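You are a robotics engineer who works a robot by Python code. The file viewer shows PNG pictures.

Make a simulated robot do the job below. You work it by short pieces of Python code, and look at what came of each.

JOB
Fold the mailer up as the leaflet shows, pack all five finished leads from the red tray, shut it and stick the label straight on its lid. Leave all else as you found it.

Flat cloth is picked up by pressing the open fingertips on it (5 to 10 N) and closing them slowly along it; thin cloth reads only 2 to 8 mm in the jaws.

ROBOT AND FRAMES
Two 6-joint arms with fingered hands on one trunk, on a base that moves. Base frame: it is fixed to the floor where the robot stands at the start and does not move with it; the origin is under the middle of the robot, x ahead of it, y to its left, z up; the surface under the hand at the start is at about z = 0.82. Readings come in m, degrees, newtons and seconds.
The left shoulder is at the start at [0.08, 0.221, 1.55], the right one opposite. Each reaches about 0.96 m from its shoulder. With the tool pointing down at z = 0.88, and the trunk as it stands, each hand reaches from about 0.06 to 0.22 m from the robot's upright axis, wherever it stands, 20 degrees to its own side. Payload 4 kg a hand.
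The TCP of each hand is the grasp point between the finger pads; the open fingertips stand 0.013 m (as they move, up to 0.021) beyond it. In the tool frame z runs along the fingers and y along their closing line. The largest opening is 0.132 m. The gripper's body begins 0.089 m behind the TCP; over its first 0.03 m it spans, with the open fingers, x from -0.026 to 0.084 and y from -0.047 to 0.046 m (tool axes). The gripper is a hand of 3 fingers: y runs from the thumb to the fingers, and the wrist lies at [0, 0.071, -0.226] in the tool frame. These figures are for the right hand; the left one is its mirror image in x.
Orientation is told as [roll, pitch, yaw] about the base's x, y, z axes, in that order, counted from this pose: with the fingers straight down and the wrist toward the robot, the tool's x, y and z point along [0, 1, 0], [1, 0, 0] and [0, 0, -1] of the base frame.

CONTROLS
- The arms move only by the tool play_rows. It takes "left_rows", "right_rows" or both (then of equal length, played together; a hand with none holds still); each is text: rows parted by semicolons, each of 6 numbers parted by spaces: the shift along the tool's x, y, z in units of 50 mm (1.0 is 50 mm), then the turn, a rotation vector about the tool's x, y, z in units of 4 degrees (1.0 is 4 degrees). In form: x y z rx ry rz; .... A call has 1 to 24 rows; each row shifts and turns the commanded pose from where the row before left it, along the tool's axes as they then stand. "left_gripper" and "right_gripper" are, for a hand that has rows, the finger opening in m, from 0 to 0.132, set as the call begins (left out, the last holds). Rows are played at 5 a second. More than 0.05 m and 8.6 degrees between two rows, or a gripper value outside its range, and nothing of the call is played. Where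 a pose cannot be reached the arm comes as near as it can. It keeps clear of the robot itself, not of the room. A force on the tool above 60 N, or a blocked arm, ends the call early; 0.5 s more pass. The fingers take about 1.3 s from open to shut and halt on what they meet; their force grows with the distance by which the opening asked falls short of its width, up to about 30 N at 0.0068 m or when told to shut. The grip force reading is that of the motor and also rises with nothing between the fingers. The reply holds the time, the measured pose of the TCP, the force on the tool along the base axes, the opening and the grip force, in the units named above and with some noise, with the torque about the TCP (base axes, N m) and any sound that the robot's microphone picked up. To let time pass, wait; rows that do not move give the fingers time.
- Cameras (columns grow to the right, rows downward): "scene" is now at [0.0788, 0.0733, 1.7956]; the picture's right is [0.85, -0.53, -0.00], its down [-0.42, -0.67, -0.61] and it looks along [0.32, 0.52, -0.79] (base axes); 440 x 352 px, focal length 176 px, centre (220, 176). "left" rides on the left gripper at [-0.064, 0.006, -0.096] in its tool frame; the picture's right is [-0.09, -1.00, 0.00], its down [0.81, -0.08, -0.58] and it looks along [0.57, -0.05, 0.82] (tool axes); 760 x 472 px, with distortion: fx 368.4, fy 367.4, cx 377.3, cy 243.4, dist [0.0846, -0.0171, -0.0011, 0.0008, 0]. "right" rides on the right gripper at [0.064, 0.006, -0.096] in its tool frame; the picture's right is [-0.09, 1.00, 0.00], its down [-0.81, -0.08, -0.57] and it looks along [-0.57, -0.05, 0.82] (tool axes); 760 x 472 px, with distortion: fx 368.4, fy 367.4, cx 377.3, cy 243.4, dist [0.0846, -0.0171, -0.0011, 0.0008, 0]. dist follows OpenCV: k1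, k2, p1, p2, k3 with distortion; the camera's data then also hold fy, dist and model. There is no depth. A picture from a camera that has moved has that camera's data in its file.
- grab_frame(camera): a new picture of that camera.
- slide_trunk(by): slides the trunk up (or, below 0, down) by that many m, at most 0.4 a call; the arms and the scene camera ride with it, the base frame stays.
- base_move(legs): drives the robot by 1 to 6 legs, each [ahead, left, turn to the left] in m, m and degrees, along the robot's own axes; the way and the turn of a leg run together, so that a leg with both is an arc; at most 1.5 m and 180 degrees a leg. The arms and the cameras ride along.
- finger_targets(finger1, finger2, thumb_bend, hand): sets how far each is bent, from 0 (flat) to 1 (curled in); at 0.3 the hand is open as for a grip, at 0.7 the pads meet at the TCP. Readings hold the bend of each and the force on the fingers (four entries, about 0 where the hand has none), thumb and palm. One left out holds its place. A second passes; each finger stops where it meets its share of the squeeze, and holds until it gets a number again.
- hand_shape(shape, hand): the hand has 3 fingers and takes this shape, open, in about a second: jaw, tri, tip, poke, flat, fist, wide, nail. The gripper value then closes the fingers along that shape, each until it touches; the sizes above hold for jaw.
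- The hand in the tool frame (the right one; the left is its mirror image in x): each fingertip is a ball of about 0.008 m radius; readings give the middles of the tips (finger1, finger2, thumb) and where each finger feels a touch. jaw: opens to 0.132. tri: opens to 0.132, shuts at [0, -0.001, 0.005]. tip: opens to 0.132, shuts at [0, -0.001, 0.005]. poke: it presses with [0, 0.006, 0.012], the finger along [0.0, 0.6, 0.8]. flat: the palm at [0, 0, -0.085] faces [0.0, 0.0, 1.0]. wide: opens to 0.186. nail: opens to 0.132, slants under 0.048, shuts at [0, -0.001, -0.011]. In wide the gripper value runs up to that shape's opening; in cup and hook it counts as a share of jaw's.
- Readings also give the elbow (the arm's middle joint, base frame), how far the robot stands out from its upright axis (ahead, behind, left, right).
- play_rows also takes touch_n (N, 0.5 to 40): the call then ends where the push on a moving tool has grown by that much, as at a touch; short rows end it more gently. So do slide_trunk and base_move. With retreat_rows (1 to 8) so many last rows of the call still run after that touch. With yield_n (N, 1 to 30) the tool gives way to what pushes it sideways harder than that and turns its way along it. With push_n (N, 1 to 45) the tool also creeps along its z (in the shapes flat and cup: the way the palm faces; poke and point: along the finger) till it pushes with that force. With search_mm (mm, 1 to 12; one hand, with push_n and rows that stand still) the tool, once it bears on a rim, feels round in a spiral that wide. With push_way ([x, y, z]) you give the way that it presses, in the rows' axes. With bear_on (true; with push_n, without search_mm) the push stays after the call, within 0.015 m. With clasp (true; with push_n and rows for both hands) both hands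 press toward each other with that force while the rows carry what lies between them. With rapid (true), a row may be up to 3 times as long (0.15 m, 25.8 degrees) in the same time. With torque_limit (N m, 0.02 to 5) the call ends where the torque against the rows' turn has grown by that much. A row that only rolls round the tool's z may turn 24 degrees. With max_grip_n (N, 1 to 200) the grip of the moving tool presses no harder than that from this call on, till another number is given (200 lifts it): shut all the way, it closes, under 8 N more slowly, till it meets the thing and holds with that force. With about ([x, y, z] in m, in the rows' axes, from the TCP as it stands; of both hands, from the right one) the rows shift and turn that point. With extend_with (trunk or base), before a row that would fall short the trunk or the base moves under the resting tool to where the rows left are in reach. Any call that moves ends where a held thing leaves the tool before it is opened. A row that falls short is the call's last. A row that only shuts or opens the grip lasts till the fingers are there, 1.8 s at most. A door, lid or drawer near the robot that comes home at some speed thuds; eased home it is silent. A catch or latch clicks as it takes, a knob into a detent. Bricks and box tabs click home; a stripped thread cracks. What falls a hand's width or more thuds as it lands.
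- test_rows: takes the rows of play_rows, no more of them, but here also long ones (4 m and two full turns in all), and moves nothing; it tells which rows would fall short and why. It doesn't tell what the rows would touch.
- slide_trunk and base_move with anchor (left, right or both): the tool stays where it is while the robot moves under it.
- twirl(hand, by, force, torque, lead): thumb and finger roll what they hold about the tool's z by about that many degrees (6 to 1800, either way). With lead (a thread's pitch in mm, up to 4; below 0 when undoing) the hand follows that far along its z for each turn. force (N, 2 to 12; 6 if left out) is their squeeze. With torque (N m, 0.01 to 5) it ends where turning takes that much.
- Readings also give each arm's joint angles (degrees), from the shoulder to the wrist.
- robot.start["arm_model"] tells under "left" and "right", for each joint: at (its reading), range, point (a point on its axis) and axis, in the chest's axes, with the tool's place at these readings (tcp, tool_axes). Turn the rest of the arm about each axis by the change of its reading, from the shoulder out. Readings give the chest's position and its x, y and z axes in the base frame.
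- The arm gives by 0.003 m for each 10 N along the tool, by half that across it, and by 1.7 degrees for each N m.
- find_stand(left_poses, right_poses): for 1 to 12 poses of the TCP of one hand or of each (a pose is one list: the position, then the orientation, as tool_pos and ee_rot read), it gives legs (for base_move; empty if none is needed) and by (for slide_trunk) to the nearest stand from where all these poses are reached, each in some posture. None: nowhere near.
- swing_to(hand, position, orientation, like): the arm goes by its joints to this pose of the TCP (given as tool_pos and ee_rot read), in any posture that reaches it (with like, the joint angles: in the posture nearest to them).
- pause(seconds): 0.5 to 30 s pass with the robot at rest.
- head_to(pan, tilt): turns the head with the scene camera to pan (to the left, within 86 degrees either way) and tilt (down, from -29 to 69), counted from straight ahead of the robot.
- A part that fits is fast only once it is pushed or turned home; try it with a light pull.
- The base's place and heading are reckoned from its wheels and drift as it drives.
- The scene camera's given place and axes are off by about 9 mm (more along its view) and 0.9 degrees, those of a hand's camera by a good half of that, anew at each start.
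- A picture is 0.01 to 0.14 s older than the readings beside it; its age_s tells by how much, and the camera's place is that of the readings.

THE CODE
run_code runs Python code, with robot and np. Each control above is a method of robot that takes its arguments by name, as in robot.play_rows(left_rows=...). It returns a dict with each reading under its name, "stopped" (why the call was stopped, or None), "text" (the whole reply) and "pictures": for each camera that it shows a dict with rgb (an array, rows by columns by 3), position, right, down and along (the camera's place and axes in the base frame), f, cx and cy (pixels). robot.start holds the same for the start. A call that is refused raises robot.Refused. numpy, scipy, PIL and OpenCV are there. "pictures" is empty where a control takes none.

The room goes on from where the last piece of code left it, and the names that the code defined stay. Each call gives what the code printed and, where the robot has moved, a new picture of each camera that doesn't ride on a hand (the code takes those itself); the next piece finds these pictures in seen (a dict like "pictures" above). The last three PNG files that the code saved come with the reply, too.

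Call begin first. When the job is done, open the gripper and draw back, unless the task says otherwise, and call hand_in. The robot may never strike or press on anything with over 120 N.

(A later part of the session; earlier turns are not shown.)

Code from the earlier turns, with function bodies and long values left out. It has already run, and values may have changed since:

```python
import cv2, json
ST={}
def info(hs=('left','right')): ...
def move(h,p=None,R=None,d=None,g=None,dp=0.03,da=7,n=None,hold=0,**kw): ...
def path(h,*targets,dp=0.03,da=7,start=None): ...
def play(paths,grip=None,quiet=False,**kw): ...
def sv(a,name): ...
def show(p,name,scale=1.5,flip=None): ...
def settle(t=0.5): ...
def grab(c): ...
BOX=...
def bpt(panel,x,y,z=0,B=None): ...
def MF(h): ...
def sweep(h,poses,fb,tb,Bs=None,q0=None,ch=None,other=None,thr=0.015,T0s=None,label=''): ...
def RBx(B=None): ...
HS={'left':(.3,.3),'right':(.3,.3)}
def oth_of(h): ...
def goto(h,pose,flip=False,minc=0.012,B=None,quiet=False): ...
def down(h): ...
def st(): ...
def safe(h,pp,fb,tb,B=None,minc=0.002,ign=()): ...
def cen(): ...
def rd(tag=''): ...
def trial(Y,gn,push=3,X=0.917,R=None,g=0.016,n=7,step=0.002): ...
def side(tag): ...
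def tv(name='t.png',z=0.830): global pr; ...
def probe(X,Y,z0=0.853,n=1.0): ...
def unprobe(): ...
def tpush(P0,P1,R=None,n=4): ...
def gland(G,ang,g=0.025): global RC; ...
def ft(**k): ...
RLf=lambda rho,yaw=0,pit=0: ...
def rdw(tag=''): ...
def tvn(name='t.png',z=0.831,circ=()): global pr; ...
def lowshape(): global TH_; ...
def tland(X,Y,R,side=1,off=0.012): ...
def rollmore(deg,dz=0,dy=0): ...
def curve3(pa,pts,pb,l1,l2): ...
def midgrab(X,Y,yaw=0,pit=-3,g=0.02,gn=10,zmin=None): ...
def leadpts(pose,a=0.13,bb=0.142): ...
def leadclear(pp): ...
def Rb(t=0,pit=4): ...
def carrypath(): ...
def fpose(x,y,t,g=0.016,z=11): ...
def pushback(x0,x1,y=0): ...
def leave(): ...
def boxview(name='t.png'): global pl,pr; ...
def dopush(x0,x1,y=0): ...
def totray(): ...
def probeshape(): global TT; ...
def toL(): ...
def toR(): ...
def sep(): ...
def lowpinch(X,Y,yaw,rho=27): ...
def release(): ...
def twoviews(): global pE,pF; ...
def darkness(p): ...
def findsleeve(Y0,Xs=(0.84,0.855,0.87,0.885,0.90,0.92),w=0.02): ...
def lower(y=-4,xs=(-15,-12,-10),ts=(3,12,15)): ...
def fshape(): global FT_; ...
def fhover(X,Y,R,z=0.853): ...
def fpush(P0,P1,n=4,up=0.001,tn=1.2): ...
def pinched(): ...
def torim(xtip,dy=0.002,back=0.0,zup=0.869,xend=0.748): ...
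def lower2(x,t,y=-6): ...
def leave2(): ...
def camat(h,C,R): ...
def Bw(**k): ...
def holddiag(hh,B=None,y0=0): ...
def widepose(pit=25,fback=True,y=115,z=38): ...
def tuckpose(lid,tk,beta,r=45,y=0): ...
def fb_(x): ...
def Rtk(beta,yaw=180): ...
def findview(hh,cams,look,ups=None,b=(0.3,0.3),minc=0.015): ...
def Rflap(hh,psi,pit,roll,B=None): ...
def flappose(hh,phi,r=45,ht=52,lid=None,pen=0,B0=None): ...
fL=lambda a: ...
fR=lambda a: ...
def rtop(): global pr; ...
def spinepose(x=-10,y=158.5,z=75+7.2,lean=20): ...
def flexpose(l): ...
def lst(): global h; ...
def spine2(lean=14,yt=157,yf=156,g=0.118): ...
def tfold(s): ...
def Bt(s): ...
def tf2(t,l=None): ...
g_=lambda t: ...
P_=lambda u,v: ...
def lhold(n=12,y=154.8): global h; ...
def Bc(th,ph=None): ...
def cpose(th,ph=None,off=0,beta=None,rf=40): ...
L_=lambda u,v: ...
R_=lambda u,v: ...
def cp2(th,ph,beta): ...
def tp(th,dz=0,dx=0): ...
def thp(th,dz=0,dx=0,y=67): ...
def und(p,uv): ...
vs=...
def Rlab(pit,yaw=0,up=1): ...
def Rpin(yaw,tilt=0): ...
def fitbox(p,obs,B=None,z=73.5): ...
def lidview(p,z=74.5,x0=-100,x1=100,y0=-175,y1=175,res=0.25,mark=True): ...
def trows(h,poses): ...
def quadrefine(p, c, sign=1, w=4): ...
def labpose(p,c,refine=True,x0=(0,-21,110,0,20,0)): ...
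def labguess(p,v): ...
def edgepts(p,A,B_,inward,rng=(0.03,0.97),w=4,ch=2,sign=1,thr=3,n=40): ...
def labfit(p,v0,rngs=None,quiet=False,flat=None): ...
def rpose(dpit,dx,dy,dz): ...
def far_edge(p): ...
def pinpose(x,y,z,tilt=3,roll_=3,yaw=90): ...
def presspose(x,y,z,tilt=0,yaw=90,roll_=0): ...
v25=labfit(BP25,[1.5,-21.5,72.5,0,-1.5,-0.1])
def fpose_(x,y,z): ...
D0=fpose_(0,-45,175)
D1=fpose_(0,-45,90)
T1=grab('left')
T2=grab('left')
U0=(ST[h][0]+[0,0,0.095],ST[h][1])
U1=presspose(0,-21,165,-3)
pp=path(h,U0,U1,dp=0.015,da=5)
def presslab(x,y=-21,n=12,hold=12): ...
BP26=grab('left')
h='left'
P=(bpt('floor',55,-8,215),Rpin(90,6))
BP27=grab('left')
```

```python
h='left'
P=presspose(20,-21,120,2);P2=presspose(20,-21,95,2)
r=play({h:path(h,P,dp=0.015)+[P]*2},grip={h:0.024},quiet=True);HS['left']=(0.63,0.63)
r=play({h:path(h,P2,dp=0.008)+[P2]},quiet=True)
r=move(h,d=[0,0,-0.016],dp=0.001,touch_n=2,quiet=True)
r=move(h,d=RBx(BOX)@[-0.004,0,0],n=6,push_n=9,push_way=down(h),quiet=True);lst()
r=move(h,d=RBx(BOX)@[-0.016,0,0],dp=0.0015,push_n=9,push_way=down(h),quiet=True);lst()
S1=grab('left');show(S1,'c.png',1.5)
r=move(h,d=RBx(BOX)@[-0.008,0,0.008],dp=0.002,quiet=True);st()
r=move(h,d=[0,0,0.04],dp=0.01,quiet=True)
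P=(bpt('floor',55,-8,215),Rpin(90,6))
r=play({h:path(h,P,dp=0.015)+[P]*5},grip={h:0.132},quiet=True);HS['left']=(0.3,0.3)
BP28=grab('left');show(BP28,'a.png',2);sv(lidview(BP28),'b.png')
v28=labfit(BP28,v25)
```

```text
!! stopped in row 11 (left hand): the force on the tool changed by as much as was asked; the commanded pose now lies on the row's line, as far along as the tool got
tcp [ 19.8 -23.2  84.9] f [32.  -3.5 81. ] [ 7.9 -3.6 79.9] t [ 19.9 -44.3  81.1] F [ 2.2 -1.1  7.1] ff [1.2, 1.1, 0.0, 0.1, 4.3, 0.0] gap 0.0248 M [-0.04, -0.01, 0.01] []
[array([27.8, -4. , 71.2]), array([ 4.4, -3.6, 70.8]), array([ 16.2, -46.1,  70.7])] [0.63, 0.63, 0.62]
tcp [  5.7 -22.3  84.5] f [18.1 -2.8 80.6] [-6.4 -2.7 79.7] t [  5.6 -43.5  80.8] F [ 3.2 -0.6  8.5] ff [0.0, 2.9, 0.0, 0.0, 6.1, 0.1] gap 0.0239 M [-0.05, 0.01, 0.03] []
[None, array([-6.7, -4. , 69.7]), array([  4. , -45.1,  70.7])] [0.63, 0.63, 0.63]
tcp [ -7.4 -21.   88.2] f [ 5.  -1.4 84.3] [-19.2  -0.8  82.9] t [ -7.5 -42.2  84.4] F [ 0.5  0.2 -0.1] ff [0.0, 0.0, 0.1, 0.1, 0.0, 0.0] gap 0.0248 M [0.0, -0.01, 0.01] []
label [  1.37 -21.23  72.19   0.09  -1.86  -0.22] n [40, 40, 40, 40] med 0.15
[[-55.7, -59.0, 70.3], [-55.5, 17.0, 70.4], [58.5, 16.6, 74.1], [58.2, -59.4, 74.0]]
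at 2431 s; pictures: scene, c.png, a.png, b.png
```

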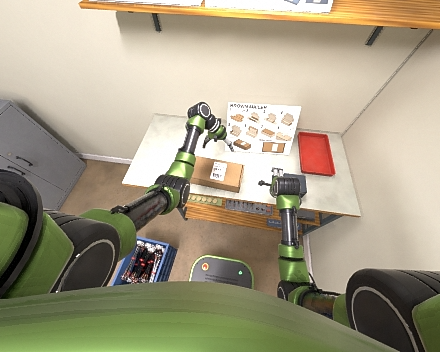

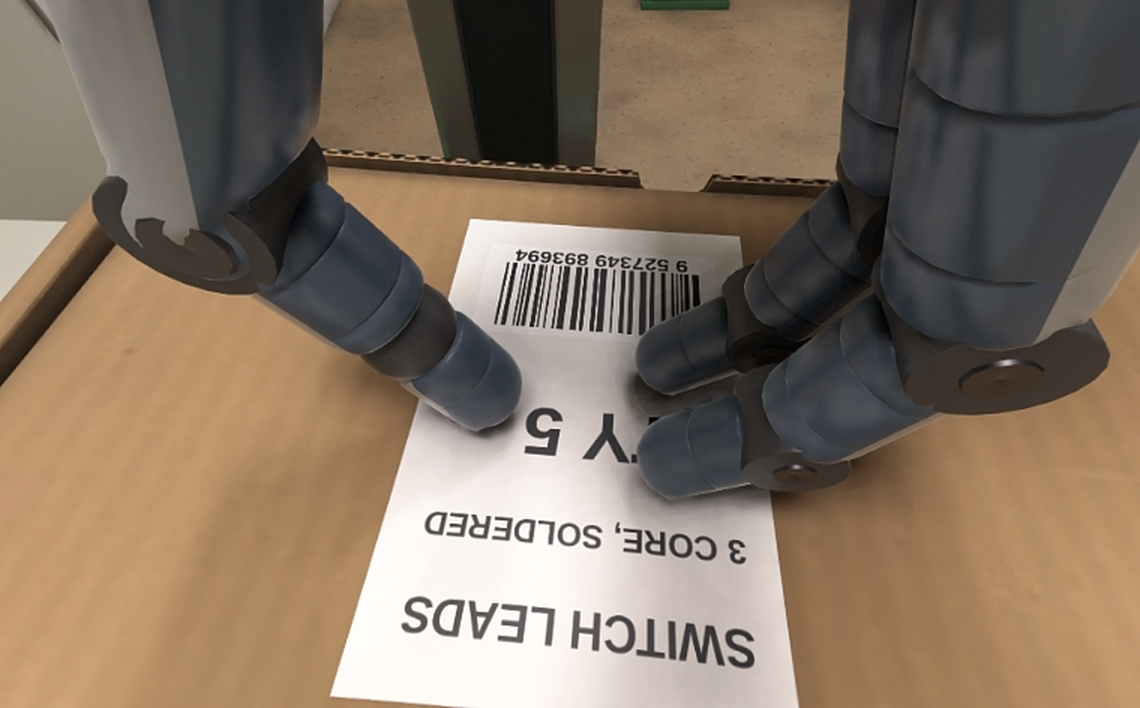

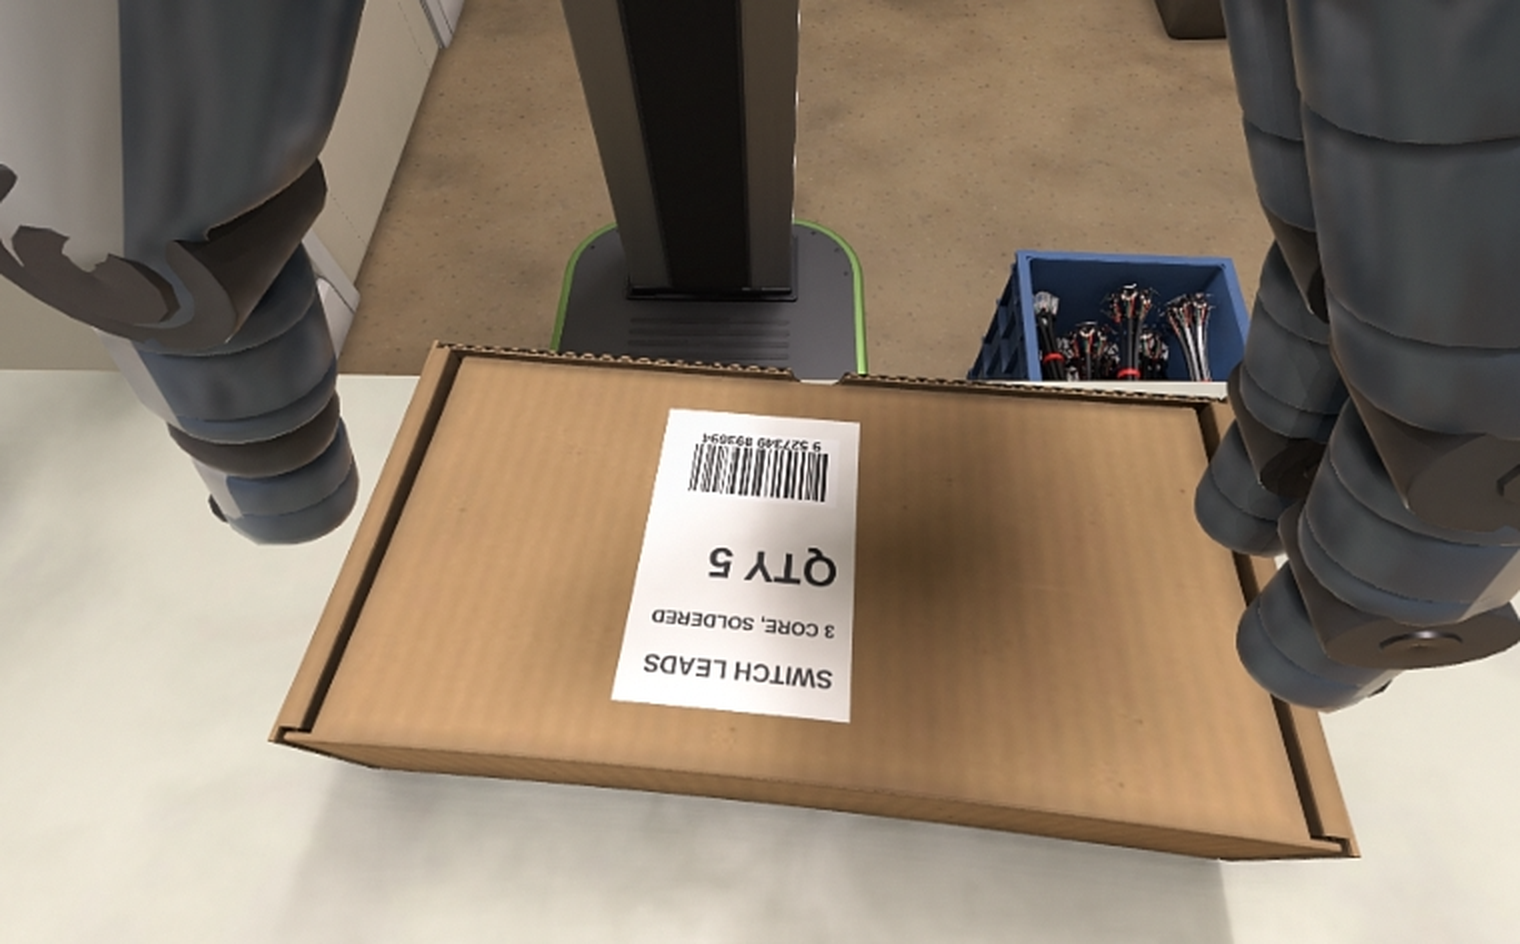

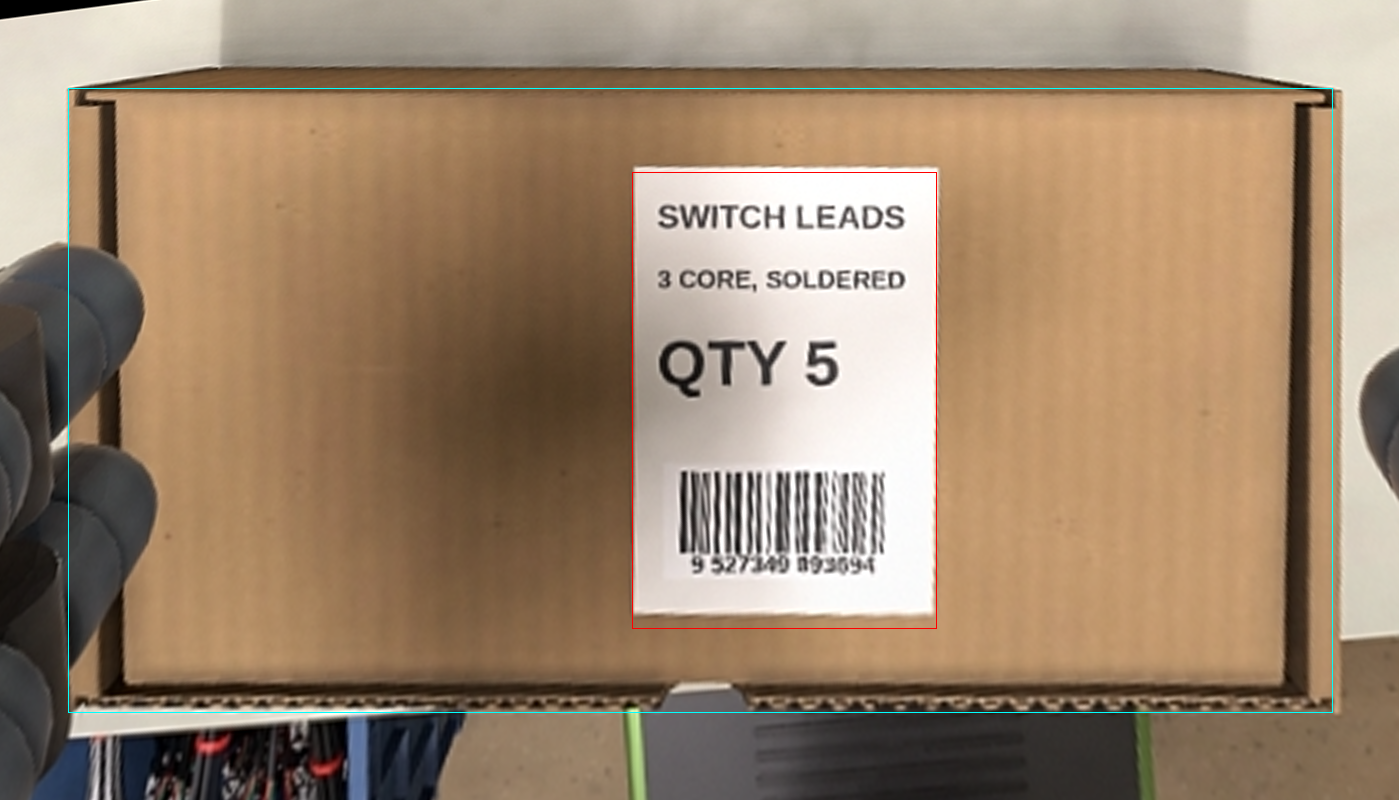

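```python
h='left'
PLf=(np.array([0.56,0.62,1.12]),Rpin(90,10))
pp=path(h,(ST[h][0]+[-0.03,0.05,0.05],ST[h][1]),PLf,dp=0.025);safe(h,pp,0.3,0.3,BOX,minc=0.02);r=play({h:pp})
h='right'
r=move(h,g=0.132,hold=5,max_grip_n=200,quiet=True);HS['right']=(0.3,0.3)
vs=findview('right',[np.array([0.44,0.12,1.06]),np.array([0.47,0.10,1.08]),np.array([0.44,0.16,1.08])],bpt('floor',-20,0,40),minc=0.04)
for v in vs[:8]: print(round(v[0]),v[1],v[2],v[3][0],v[4].round(0))
```

```text
Traceback (most recent call last):
  File "code404", line 3, in <module>
    pp=path(h,(ST[h][0]+[-0.03,0.05,0.05],ST[h][1]),PLf,dp=0.025);safe(h,pp,0.3,0.3,BOX,minc=0.02);r=play({h:pp})
                                                                  ~~~~^^^^^^^^^^^^^^^^^^^^^^^^^^^^
  File "code128", line 8, in safe
    if e>1.5e-3: raise Exception('unreachable at %d'%i)
                 ^^^^^^^^^^^^^^^^^^^^^^^^^^^^^^^^^^^^^^
Exception: unreachable at 7
at 2431 s; pictures: none, as the robot has not moved
```

```python
h='left'
PLf=(np.array([0.58,0.60,1.05]),Rpin(90,25))
pp=path(h,(ST[h][0]+[-0.02,0.06,0.02],Rpin(90,12)),PLf,dp=0.025);sweep(h,pp,0.3,0.3,BOX,other=oth_of(h),thr=0.04);safe(h,pp,0.3,0.3,BOX,minc=0.02);r=play({h:pp})
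h='right'
r=move(h,g=0.132,hold=5,max_grip_n=200,quiet=True);HS['right']=(0.3,0.3)
vs=findview('right',[np.array([0.44,0.12,1.06]),np.array([0.47,0.10,1.08]),np.array([0.44,0.16,1.08])],bpt('floor',-20,0,40),minc=0.04)
for v in vs[:8]: print(round(v[0]),v[1],v[2],v[3][0],v[4].round(0))
```

```text
left q [-2, 31, 73, 41, -97, 93] -> [29, 10, 103, 50, -110, 67] margin 5 minq2 10 bad [] | 
left p [0.5799 0.6005 1.0515] rpy [-25.3   0.1  85.4] F [-0.1  1.2  0.8] gap 0.1311 gf 0.0 ff [0.0, 0.0, 0.0, 0.0, 0.0, 0.1] q [29.0, 9.3, 0.0, 103.9, 49.9, -110.0, 67.0]
48 210 [-197.0, -226.0, 257.0] [0.5044 0.2278 1.0122] [ -6. -17.  90. 106. -67.  -5.]
48 240 [-162.0, -284.0, 257.0] [0.5219 0.1809 1.0159] [  1. -18.  92. 114. -66.  16.]
35 270 [-162.0, -284.0, 257.0] [0.5218 0.1801 1.0148] [-13. -24. 103. 129. -30.  27.]
35 240 [-194.0, -266.0, 237.0] [0.5024 0.1967 1.0003] [ -9. -21.  89. 129. -57.   0.]
34 0 [-197.0, -226.0, 257.0] [0.5015 0.2267 1.0084] [ -33.   -4.  113.  -34.  -79. -106.]
34 330 [-197.0, -226.0, 257.0] [0.5025 0.2259 1.0086] [ -41.  -11.  113.  -52.  -60. -111.]
32 330 [-194.0, -266.0, 237.0] [0.5005 0.1959 0.9973] [ -33.  -18.  115.  -48.  -44. -111.]
31 0 [-194.0, -266.0, 237.0] [0.4993 0.1966 0.997 ] [ -26.  -10.  116.  -26.  -67. -112.]
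at 2436 s; pictures: scene
```

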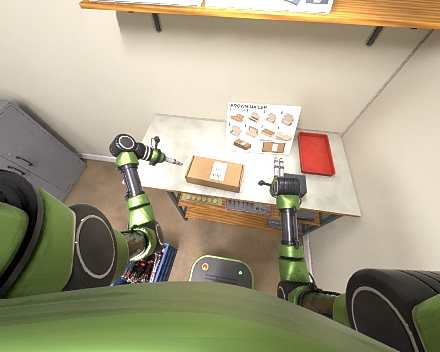

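```python
v=[v for v in vs if v[1]==0][0]
goto('right',v[3],minc=0.03);settle(1)
F1=grab('right')
settle(30)
F2=grab('right');show(F2,'a.png',2)
d=np.abs(F2['rgb'].astype(int)-F1['rgb'].astype(int)).max(2);sv(np.clip(d*4,0,255).astype(np.uint8)[::-1,::-1].copy(),'b.png')
s0=robot.start['pictures']['scene']['rgb'];s1=grab('scene')['rgb']
sv(cv2.resize(np.hstack([s0,s1]).astype(np.uint8),None,fx=1.8,fy=1.8,interpolation=cv2.INTER_CUBIC),'c.png')
```

```text
right n 21 min [0.5044 0.0779 1.0069] max [0.6031 0.2309 1.0278]
right p [0.5018 0.2261 1.0095] rpy [-18.4   1.6 142.4] F [ 0.5 -0.5  0.2] gap 0.1314 gf 0.1 ff [0.0, 0.0, 0.0, 0.0, 0.0, 0.0] q [-32.8, -4.8, 0.0, 114.4, -33.4, -78.9, -106.4]
at 2473 s; pictures: scene, a.png, b.png, c.png
```

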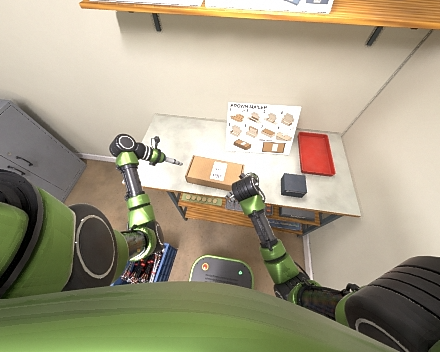

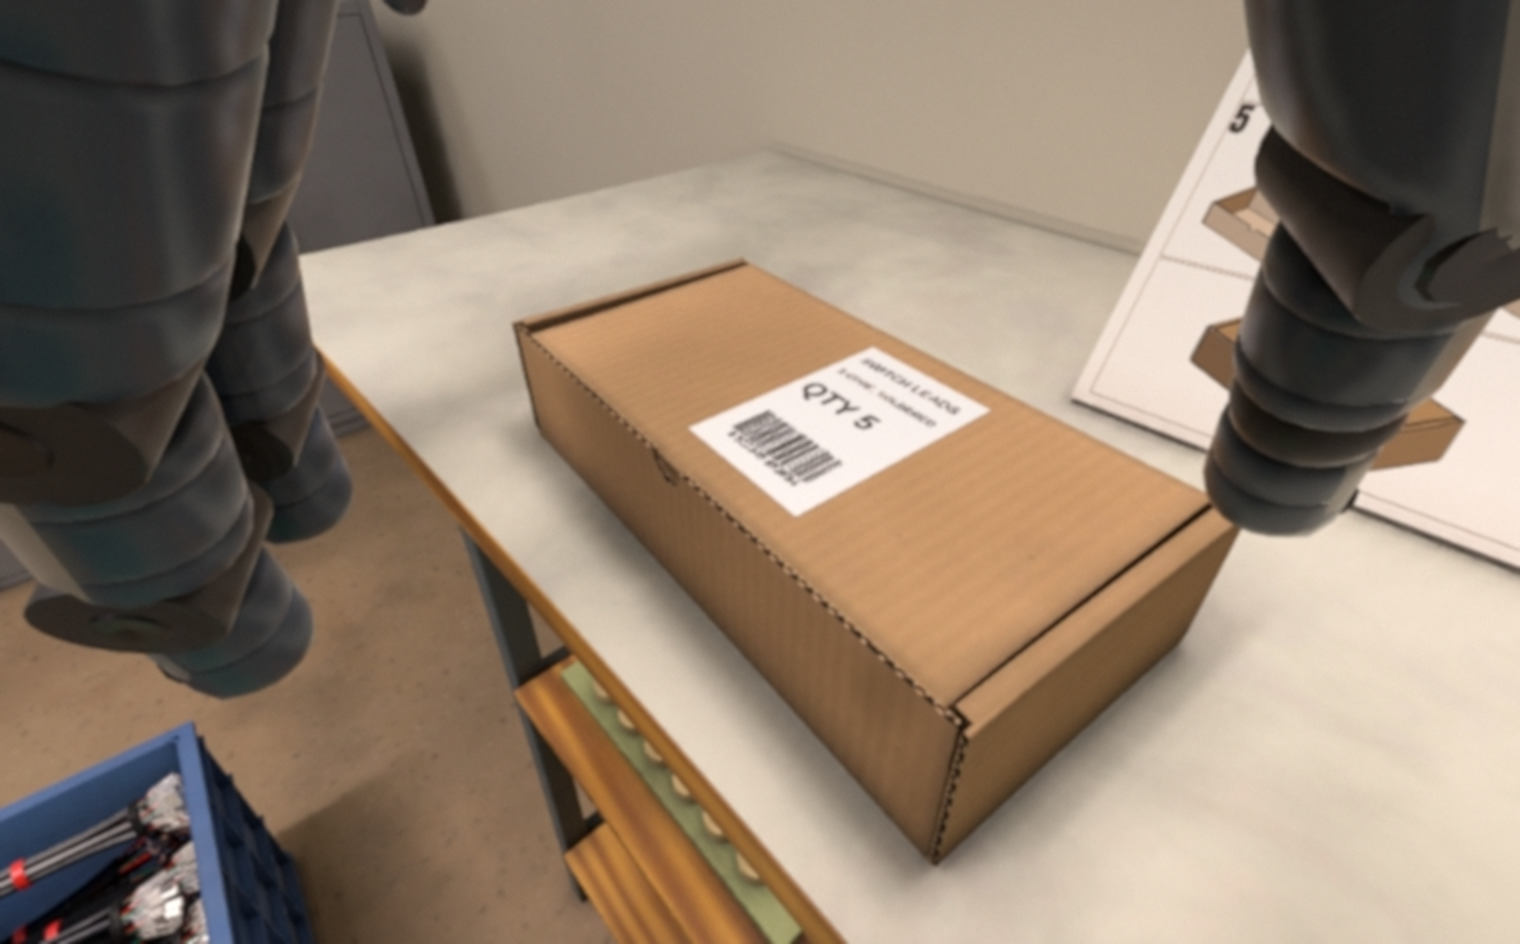

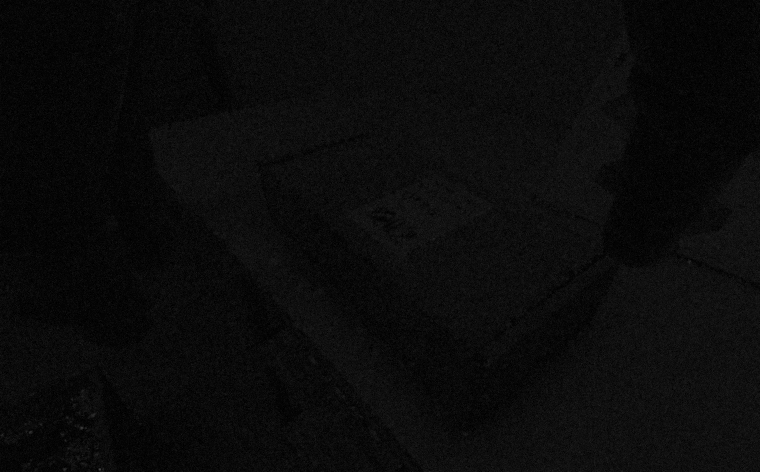

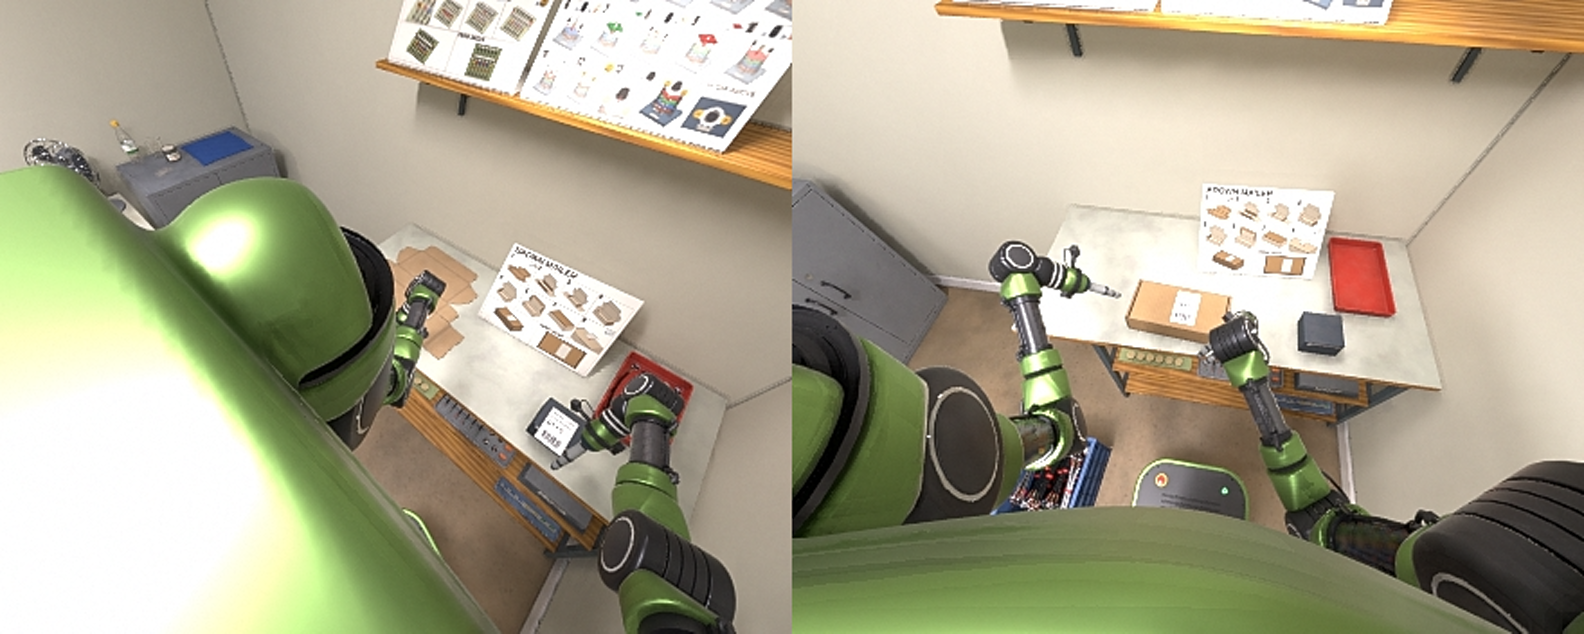

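```python
h='right'
Pf=(ST[h][0]+[0.02,-0.14,0.03],ST[h][1])
pp=path(h,Pf,dp=0.02);sweep(h,pp,0.3,0.3,BOX,other=oth_of(h),thr=0.06);safe(h,pp,0.3,0.3,BOX,minc=0.03);trows(h,[Pf])
r=play({h:pp+[pp[-1]]*2});info(['left'])
show(grab('scene'),'a.png',2.5)
```

```text
right q [-30, -5, 115, -32, -78, -109] -> [-8, -8, 122, -18, -74, -129] margin 25 minq2 -8 bad [] | 
every row is in reach
right fingertips at the last pose, as now bent (base frame): [[0.405, 0.243, 1.029], [0.414, 0.264, 1.036], [0.548, 0.198, 1.037]]
right p [0.5217 0.0844 1.0392] rpy [-18.4   1.6 142.5] F [ 0.5 -0.3  0.4] gap 0.1314 gf 0.1 ff [0.0, 0.1, 0.0, 0.0, 0.0, 0.0] q [-8.2, -8.1, 0.0, 122.7, -18.2, -73.4, -129.7]
left p [0.5797 0.6003 1.0508] rpy [-25.1   0.   85.3] F [0.  1.1 0. ] gap 0.1311 gf 0.1 ff [0.0, 0.0, 0.0, 0.1, 0.1, 0.1] q [28.8, 9.3, 0.0, 103.8, 49.8, -109.8, 67.0]
at 2475 s; pictures: scene, a.png
```

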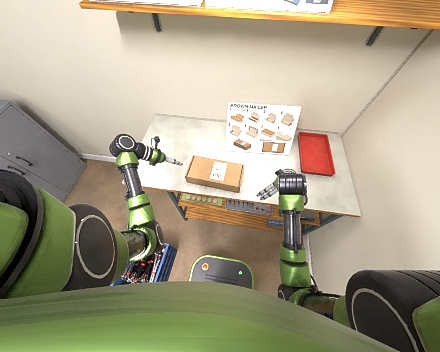

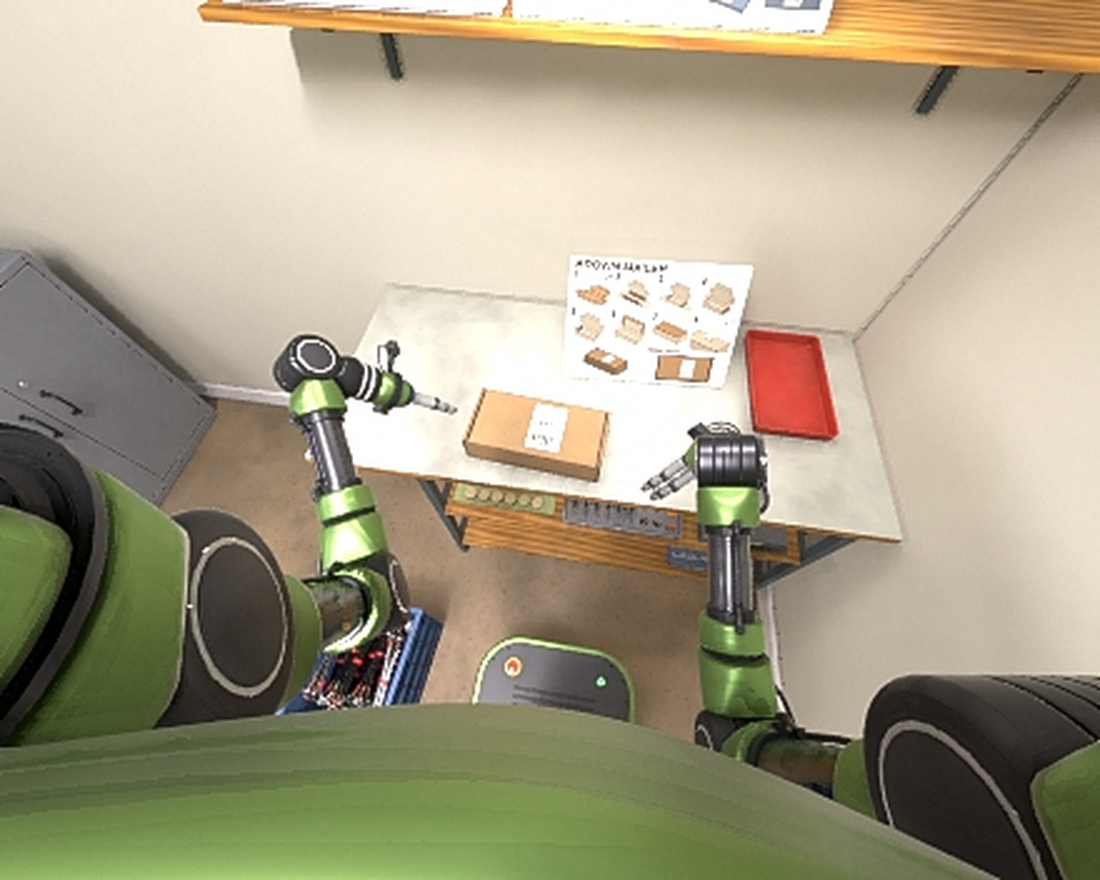

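Request:
hand_in()

```text
Handed in.
```

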